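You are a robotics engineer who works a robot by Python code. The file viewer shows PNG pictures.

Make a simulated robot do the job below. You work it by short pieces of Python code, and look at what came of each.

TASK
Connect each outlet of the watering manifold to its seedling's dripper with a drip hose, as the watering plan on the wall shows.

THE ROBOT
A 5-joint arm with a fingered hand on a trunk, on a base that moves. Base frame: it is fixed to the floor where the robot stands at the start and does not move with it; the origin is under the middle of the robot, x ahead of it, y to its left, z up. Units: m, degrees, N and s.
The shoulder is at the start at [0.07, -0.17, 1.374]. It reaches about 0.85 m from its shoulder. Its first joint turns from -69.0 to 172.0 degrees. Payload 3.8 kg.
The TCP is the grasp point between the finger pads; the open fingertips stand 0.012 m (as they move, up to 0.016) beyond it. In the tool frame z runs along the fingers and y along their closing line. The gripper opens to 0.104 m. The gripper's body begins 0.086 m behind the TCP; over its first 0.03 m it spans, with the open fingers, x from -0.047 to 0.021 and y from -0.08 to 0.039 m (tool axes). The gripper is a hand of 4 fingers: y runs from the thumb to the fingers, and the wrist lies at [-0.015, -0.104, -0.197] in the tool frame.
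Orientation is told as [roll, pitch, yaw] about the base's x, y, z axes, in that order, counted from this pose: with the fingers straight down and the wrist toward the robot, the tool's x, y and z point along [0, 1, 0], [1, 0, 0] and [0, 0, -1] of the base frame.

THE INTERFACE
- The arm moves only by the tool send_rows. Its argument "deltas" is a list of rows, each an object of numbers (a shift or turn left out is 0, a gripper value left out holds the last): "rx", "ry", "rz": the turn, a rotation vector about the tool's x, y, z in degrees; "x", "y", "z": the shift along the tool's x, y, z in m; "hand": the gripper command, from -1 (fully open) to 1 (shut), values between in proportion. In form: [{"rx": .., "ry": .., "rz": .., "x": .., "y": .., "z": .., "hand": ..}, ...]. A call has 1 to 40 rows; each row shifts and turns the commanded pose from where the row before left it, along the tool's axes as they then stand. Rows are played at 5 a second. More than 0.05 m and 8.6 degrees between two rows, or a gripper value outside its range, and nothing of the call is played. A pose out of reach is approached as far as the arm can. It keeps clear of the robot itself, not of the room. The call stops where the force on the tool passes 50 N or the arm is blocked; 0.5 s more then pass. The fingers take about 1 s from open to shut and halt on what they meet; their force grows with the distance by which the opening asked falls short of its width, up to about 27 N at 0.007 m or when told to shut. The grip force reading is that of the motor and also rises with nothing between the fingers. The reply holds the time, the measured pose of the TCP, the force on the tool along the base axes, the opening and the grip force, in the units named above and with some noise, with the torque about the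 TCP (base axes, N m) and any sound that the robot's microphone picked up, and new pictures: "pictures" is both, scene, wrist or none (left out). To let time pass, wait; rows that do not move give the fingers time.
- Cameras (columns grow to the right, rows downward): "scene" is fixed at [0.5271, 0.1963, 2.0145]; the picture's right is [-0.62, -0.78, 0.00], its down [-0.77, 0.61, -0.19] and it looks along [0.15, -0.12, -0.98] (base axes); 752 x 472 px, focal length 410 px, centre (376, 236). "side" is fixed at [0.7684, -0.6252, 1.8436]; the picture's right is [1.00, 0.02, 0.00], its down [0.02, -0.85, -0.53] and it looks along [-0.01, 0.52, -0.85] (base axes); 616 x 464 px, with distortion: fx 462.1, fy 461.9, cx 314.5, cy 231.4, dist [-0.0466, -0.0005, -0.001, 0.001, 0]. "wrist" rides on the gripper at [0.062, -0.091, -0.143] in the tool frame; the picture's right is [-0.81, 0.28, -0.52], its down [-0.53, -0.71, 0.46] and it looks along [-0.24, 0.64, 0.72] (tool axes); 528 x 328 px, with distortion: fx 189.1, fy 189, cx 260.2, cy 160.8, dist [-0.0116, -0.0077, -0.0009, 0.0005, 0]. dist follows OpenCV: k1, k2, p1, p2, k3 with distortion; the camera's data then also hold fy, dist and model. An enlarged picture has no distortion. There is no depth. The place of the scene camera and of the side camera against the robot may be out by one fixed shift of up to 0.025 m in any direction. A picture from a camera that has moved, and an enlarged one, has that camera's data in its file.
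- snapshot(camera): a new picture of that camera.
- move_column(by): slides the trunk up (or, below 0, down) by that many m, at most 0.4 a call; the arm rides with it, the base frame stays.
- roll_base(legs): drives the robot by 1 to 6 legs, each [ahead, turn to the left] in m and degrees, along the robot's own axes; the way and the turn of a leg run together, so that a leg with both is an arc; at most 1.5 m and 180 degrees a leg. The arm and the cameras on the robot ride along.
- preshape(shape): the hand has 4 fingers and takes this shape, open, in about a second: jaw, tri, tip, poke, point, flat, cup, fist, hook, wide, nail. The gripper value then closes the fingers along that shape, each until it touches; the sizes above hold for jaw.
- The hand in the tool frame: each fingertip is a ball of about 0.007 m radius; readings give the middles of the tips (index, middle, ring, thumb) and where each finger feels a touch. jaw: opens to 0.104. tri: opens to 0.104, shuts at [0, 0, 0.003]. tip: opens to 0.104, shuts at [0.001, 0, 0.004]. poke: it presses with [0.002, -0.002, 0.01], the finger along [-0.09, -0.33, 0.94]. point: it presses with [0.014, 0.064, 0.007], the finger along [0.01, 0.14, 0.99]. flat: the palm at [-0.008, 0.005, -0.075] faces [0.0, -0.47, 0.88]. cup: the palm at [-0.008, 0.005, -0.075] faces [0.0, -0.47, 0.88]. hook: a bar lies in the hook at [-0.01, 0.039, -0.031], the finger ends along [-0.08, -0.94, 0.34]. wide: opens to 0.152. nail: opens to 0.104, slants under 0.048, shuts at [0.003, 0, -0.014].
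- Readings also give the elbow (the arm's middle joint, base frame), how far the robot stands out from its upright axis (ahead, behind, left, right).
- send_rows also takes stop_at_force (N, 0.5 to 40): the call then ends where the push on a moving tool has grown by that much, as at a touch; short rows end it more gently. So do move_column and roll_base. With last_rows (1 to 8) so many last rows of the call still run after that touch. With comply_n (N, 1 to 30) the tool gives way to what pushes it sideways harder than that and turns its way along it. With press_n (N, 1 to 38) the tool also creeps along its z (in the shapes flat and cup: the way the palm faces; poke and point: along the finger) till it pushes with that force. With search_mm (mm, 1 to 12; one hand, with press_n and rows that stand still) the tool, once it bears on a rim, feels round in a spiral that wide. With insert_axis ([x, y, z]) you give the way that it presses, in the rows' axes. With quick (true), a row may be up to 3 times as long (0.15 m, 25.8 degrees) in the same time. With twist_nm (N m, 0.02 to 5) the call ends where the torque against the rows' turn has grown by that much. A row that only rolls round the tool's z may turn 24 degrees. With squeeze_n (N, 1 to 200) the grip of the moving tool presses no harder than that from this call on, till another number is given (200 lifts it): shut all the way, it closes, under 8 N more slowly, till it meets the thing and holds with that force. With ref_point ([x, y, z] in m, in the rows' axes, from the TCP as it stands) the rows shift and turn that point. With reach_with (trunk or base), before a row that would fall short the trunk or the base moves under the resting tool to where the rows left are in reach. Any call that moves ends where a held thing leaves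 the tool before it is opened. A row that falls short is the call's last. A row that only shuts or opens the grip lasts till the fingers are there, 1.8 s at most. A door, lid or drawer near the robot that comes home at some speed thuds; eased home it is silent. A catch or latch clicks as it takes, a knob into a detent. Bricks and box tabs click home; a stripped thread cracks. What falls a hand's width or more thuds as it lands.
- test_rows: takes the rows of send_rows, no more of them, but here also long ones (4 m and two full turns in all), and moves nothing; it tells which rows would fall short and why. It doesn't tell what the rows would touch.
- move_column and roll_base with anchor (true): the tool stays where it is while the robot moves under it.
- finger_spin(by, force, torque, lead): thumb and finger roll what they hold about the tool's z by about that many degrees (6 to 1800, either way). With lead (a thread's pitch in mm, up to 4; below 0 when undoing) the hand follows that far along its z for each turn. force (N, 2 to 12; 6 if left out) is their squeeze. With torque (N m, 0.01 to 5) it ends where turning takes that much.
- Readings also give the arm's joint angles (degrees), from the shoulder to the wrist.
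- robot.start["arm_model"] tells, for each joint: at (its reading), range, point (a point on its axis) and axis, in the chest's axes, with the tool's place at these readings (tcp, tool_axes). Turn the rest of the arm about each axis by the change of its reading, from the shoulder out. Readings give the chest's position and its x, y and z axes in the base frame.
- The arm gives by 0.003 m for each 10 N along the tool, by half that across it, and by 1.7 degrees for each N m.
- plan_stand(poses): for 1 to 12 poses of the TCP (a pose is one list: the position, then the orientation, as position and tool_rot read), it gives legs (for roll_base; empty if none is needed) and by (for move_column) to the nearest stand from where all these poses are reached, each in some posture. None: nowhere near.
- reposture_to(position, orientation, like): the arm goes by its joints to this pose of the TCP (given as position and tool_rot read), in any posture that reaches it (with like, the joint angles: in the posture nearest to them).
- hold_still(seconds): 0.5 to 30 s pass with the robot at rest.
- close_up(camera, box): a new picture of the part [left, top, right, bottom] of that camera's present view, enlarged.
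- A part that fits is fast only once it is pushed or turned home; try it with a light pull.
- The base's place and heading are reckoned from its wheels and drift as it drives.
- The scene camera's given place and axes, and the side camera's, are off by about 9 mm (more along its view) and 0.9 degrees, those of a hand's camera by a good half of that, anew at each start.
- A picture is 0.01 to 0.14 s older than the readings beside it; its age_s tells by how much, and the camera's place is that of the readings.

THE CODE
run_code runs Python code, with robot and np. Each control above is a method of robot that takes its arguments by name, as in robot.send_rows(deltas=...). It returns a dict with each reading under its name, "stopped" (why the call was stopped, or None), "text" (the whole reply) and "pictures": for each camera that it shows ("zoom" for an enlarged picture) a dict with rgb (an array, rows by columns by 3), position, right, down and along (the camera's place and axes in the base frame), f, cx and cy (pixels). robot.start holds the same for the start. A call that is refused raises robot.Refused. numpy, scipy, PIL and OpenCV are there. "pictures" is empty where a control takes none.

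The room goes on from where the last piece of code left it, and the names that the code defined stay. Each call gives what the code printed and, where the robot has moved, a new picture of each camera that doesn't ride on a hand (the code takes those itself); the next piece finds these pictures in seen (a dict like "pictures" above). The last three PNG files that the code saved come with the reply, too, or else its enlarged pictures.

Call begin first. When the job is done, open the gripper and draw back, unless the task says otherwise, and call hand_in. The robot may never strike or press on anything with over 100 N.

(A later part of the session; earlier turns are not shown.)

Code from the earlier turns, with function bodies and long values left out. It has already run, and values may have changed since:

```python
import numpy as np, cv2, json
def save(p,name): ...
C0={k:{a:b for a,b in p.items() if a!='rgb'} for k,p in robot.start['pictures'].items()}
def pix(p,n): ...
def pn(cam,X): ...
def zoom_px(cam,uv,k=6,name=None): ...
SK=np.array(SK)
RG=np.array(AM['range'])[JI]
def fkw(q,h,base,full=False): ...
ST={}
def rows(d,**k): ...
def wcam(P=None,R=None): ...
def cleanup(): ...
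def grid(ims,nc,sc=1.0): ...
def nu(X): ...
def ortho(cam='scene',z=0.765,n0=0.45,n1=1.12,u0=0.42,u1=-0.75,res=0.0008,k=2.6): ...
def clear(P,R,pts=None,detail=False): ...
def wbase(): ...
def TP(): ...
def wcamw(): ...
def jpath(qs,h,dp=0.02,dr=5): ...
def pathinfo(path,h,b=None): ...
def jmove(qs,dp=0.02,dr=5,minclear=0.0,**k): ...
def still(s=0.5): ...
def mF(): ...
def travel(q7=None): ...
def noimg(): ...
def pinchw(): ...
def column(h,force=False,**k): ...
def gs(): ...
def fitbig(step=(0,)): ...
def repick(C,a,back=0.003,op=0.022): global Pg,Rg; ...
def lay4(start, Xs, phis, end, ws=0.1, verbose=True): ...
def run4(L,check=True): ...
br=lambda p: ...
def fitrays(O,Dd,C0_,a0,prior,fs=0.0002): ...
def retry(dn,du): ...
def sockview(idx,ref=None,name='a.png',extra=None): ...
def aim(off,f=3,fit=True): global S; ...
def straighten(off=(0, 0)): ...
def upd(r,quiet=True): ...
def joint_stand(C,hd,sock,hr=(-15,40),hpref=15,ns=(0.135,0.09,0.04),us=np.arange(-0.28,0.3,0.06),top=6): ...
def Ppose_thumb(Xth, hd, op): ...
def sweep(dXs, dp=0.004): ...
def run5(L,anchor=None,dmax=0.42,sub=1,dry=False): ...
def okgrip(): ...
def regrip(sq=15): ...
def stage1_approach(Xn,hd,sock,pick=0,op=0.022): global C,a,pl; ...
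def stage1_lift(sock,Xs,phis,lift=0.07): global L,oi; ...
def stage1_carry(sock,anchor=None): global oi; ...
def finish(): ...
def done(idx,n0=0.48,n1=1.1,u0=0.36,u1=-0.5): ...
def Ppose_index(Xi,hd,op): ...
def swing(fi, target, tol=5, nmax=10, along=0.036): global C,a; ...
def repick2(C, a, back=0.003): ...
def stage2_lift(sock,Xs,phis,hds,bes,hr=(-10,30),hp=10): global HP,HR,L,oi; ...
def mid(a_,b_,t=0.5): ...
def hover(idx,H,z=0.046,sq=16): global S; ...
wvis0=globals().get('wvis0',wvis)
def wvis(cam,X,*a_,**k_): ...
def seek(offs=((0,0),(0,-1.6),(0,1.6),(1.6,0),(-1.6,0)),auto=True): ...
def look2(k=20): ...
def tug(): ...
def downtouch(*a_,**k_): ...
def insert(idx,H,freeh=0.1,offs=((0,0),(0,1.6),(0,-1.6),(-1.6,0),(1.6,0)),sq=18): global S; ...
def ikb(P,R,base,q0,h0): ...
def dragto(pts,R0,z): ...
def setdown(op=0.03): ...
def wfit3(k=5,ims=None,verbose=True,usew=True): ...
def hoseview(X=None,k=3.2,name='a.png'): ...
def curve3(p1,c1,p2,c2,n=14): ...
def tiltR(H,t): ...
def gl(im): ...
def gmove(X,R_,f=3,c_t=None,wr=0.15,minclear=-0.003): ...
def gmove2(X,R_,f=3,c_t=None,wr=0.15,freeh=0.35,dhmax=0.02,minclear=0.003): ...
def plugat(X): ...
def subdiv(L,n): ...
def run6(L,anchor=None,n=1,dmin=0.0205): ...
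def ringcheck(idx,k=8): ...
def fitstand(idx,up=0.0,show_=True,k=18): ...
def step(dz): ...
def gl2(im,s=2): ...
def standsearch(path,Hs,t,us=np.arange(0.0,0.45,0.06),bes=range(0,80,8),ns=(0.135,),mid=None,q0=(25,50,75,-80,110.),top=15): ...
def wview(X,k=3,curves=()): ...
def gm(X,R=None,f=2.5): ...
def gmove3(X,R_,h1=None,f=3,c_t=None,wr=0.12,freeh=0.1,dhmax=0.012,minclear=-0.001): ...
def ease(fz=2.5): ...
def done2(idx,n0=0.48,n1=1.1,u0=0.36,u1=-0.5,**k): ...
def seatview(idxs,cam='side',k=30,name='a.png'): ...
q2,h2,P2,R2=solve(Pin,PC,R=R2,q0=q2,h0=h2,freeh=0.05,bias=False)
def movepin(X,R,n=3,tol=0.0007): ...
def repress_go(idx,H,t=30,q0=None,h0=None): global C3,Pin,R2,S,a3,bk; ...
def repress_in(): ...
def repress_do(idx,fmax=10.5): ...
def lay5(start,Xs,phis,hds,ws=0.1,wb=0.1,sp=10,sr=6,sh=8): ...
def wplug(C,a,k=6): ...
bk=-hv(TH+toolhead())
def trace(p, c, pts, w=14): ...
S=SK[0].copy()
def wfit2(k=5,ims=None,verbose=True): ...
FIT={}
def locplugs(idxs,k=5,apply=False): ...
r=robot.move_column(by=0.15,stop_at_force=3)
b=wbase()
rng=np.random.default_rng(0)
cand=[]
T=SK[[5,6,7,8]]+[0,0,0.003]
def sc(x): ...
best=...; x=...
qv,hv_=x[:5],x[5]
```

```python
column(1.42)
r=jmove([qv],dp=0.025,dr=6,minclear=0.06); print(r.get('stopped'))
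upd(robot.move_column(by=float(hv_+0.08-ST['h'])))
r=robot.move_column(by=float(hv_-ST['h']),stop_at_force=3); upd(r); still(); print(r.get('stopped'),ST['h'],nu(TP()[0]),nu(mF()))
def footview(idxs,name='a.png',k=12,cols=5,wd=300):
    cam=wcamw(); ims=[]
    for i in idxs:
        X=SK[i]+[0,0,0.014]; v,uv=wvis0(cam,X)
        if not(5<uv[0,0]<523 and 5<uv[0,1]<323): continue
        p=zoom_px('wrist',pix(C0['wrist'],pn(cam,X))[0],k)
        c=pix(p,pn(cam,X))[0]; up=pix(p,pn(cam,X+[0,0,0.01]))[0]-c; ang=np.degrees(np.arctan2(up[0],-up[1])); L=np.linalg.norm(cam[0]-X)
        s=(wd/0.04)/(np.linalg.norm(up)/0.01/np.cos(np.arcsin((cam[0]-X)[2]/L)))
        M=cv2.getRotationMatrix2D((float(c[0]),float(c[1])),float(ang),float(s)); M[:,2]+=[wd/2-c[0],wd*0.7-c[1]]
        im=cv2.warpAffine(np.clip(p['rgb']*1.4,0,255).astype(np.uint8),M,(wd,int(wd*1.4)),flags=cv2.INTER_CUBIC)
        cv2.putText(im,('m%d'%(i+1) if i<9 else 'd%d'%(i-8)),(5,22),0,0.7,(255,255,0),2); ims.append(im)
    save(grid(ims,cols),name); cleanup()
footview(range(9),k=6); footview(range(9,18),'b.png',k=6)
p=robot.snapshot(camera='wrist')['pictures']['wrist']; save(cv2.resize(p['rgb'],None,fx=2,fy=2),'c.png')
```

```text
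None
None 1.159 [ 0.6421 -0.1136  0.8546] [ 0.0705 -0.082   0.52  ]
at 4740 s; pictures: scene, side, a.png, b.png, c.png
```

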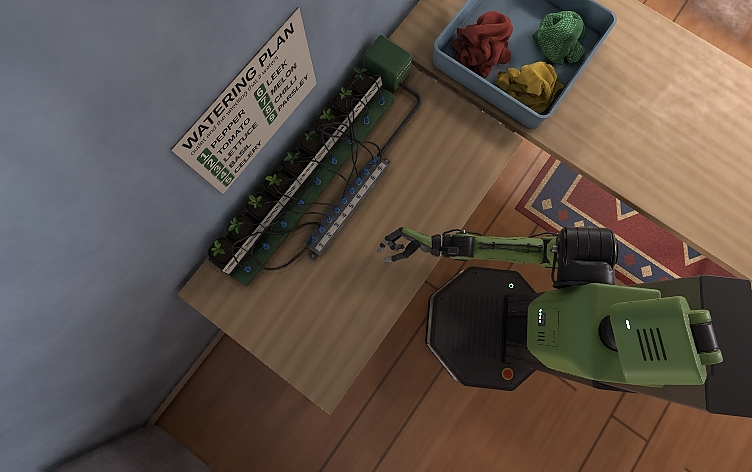

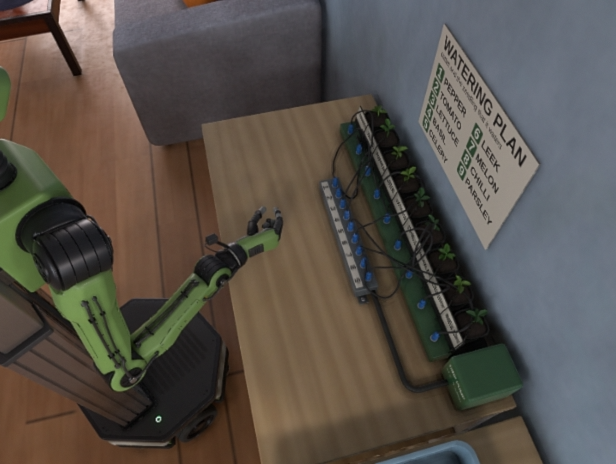

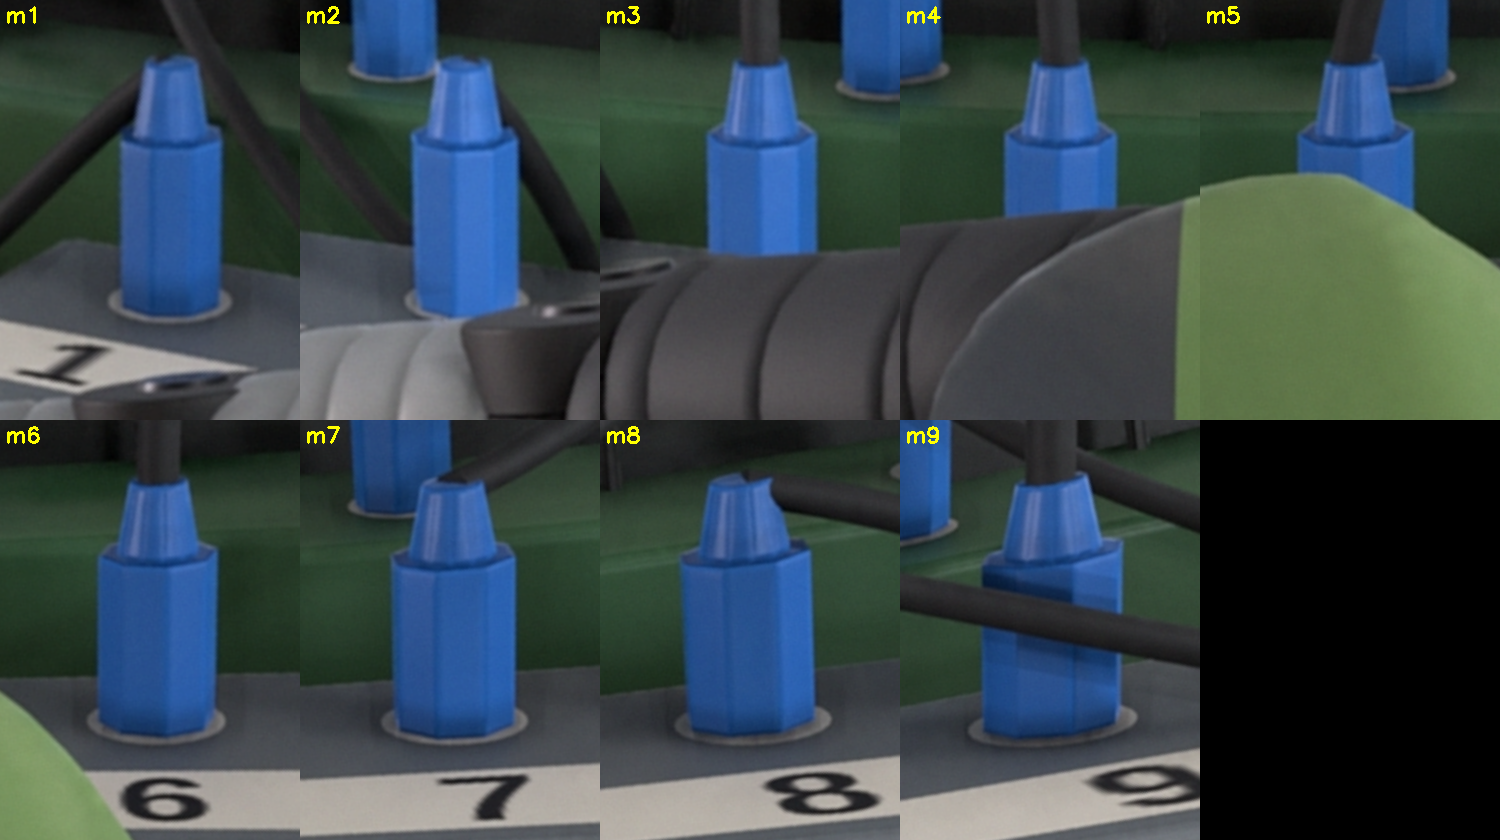

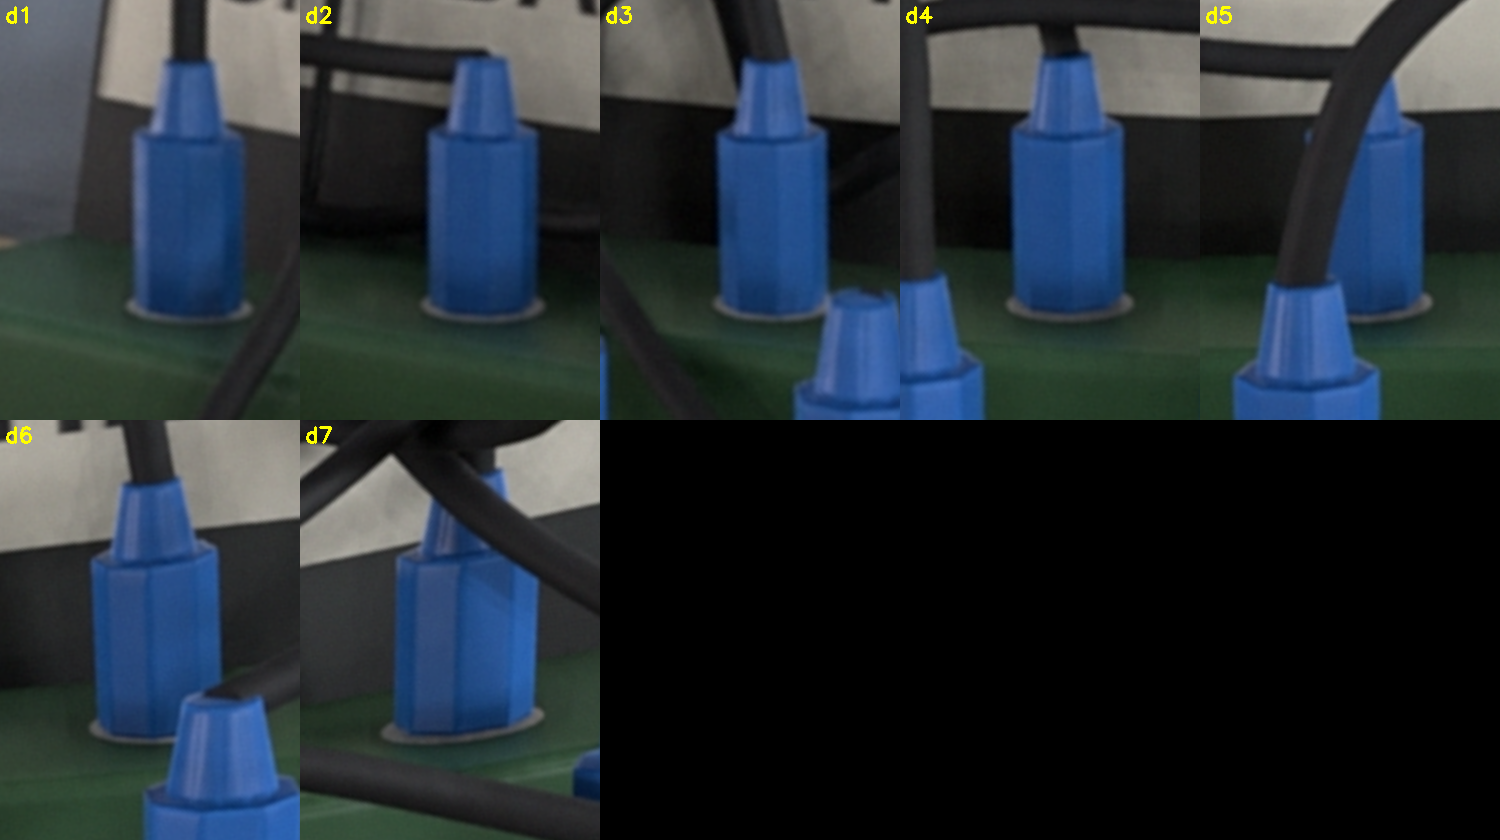

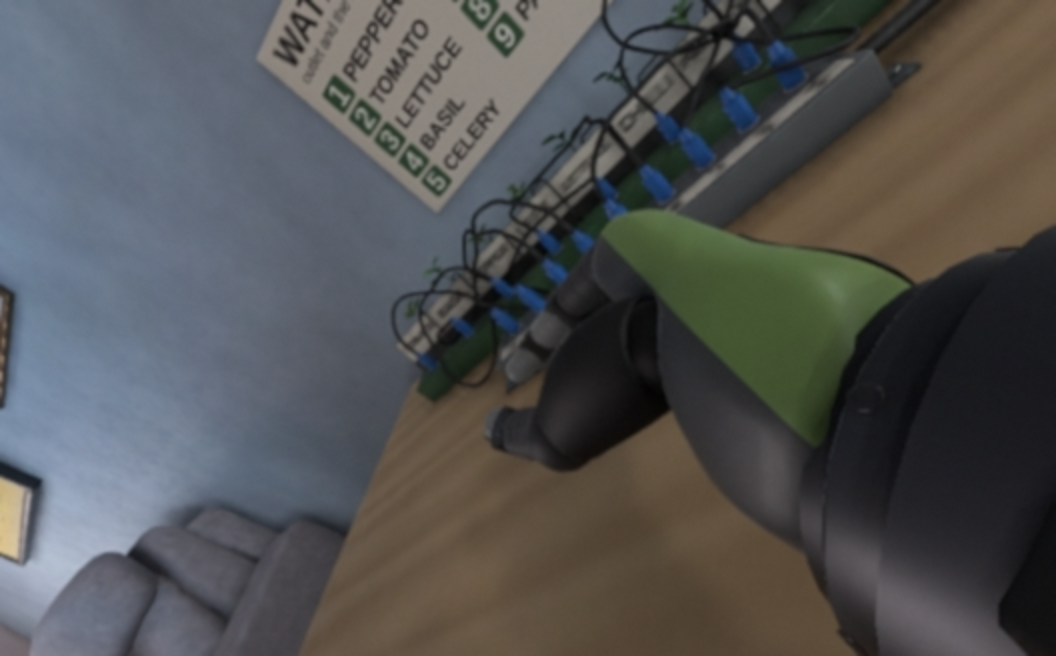

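```python
r=robot.move_column(by=0.12,stop_at_force=3); upd(r); column(1.42); r=travel(); print(r.get('stopped'))
rows([{'hand':-1.0},{},{},{}],squeeze_n=200); still(3); print(gs(),nu(TP()[0]),nu(mF()))
for i in range(18): C,a,_=fitstand(i); FIT[i]=(C,a)
im=ortho(n0=0.76,n1=1.11,u0=0.24,u1=-0.60,res=0.0005,k=3.5,z=0.82); cleanup(); save(im,'a.png')
im=ortho(cam='side',n0=0.76,n1=1.11,u0=0.24,u1=-0.60,res=0.0005,k=3.5,z=0.82); cleanup(); save(im,'b.png')
p=robot.close_up(camera='scene',box=[150,0,340,200])['pictures']['zoom']; cleanup(); save(p['rgb'],'c.png')
```

```text
None
tips d [  0.5 116.8   1. ] w 101.7 g 0.1 [ 0.7148 -0.1065  1.0998] [-0.0051  0.1676  0.1   ]
0 C-S [ 0.5 -0.6 11.8] tilt 0.5 head -177 good 0.87 bad 0.00 tip [  0.3  -0.6 -12.3]
1 C-S [ 0.  -0.5 12. ] tilt 1.1 head -50 good 0.77 bad 0.00 tip [  0.3  -0.8 -12.2]
2 C-S [ 0.5 -0.3 12. ] tilt 1.3 head -142 good 0.61 bad 0.00 tip [  0.1  -0.6 -12.2]
3 C-S [ 0.7 -0.5 11.8] tilt 1.6 head -172 good 0.64 bad 0.00 tip [  0.1  -0.6 -12.4]
4 C-S [ 0.8 -0.3 12.1] tilt 1.7 head -157 good 0.63 bad 0.00 tip [  0.1  -0.6 -12.1]
5 C-S [ 0.9 -0.7 12.1] tilt 2.4 head 159 good 0.60 bad 0.00 tip [  0.   -0.3 -12.1]
6 C-S [ 0.4 -0.4 12.3] tilt 1.2 head -179 good 0.73 bad 0.02 tip [ -0.1  -0.4 -11.9]
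7 C-S [ 0.8  0.  12.8] tilt 2.5 head -164 good 0.68 bad 0.00 tip [ -0.2  -0.3 -11.4]
8 C-S [ 1.3 -0.8 12.2] tilt 1.8 head 148 good 0.56 bad 0.00 tip [  0.6  -0.4 -12. ]
9 C-S [ 0.4 -0.2 11.7] tilt 0.6 head -177 good 0.82 bad 0.00 tip [  0.1  -0.3 -12.5]
10 C-S [ 0.3 -0.5 12.1] tilt 0.9 head -173 good 0.83 bad 0.00 tip [ -0.1  -0.6 -12.1]
11 C-S [ 0.3 -0.2 11.6] tilt 1.4 head -107 good 0.59 bad 0.00 tip [  0.2  -0.7 -12.6]
12 C-S [-0.4 -0.6 12.6] tilt 2.9 head -12 good 0.52 bad 0.00 tip [  0.8  -0.8 -11.5]
13 C-S [ 0.3 -0.5 12.1] tilt 0.2 head -34 good 0.60 bad 0.00 tip [  0.4  -0.6 -12.1]
14 C-S [ 0.4 -0.  11.9] tilt 1.6 head -99 good 0.82 bad 0.00 tip [  0.3  -0.7 -12.3]
15 C-S [ 0.4 -1.1 12.3] tilt 1.7 head 82 good 0.49 bad 0.00 tip [  0.5  -0.4 -11.9]
16 C-S [ 0.5 -1.1 12.3] tilt 1.0 head 115 good 0.67 bad 0.00 tip [  0.3  -0.7 -11.9]
17 C-S [ 0.7 -0.4 12.2] tilt 1.3 head -154 good 0.77 bad 0.00 tip [  0.2  -0.6 -12. ]
at 4757 s; pictures: scene, side, a.png, b.png, c.png
```

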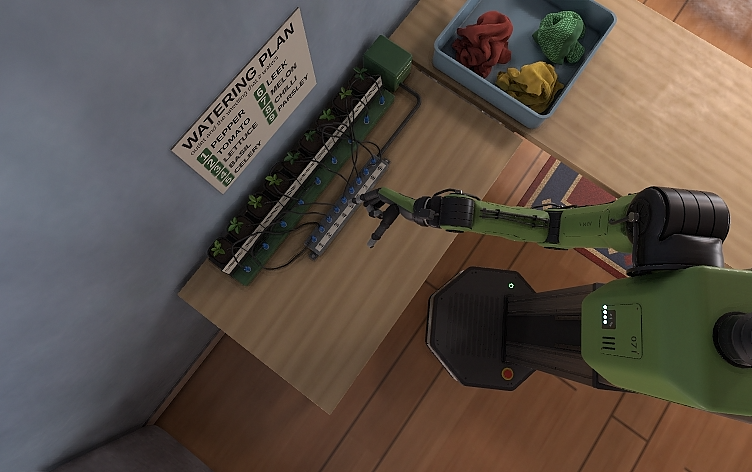

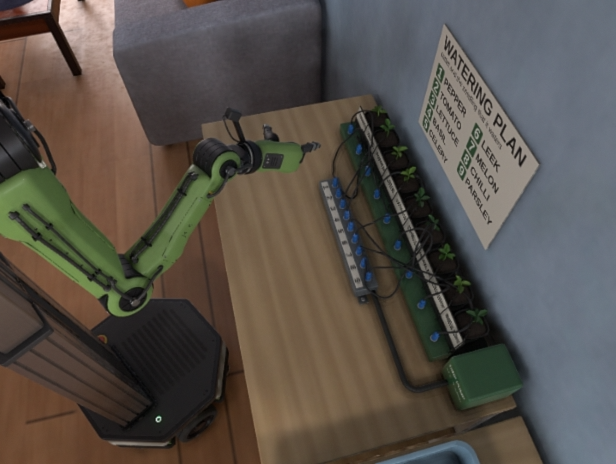

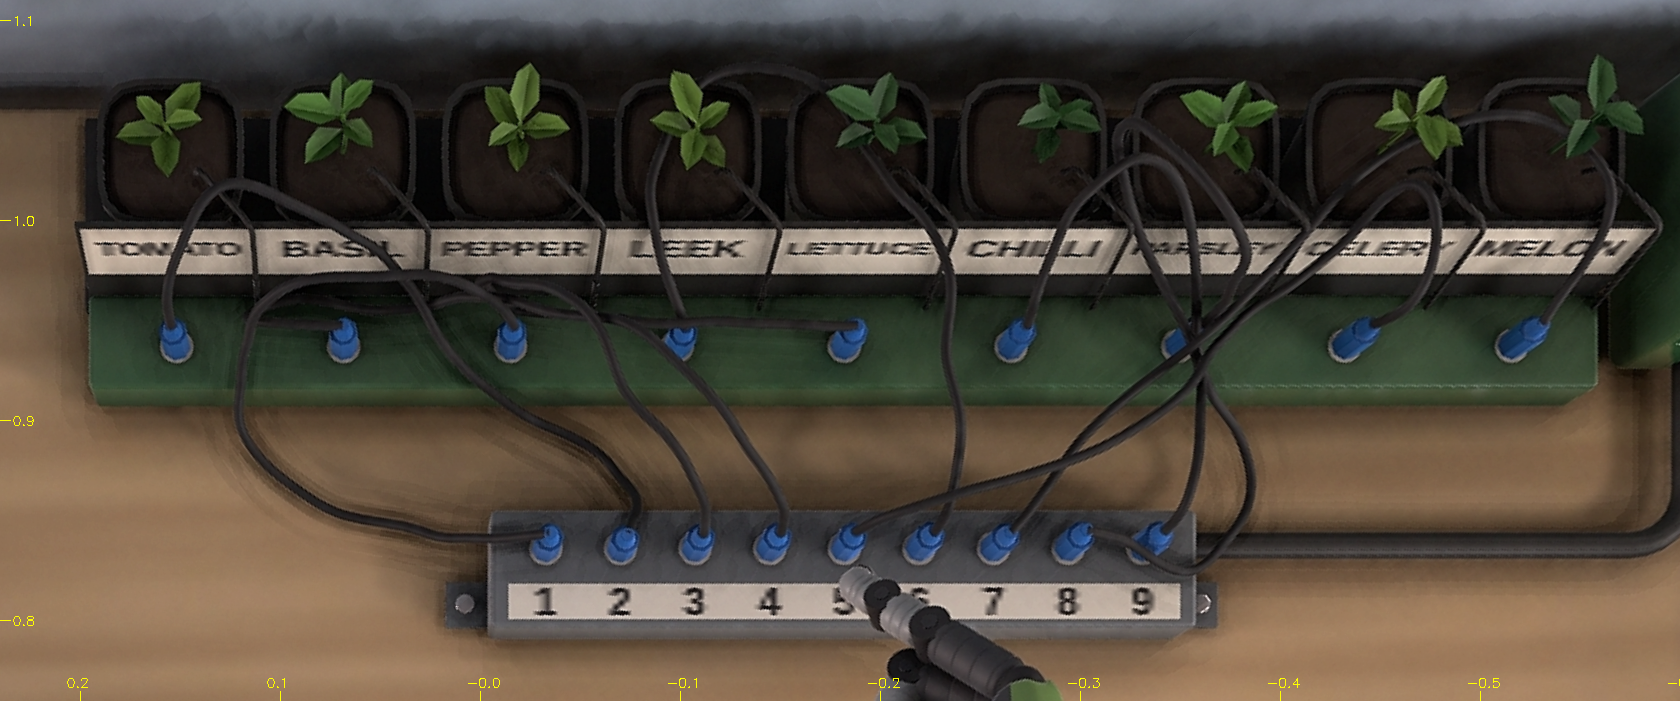

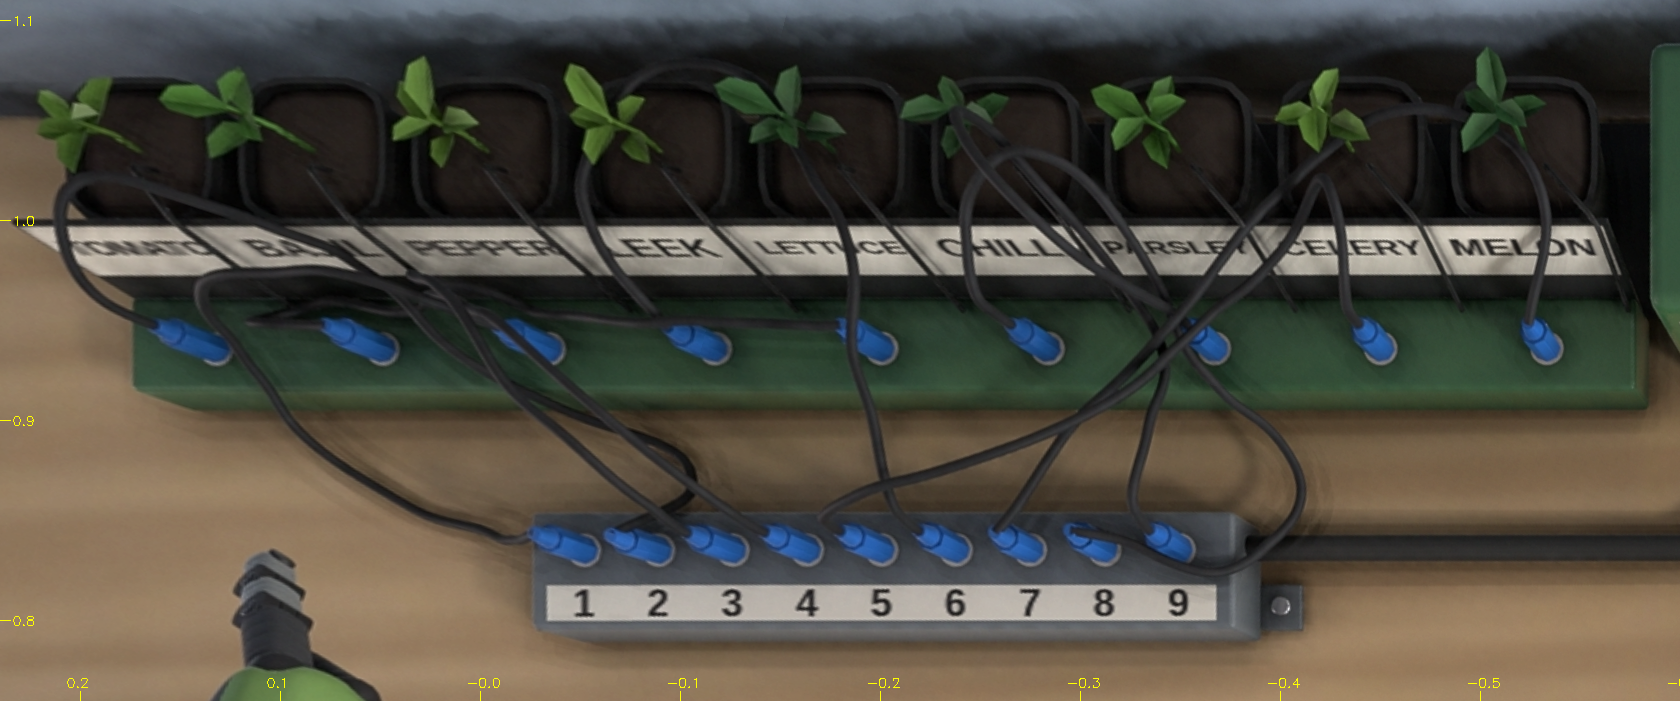

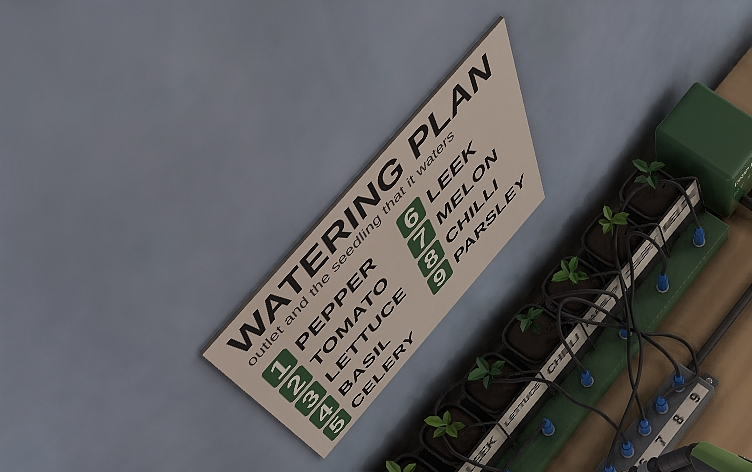

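Request:
hand_in()

```text
Handed in.
```

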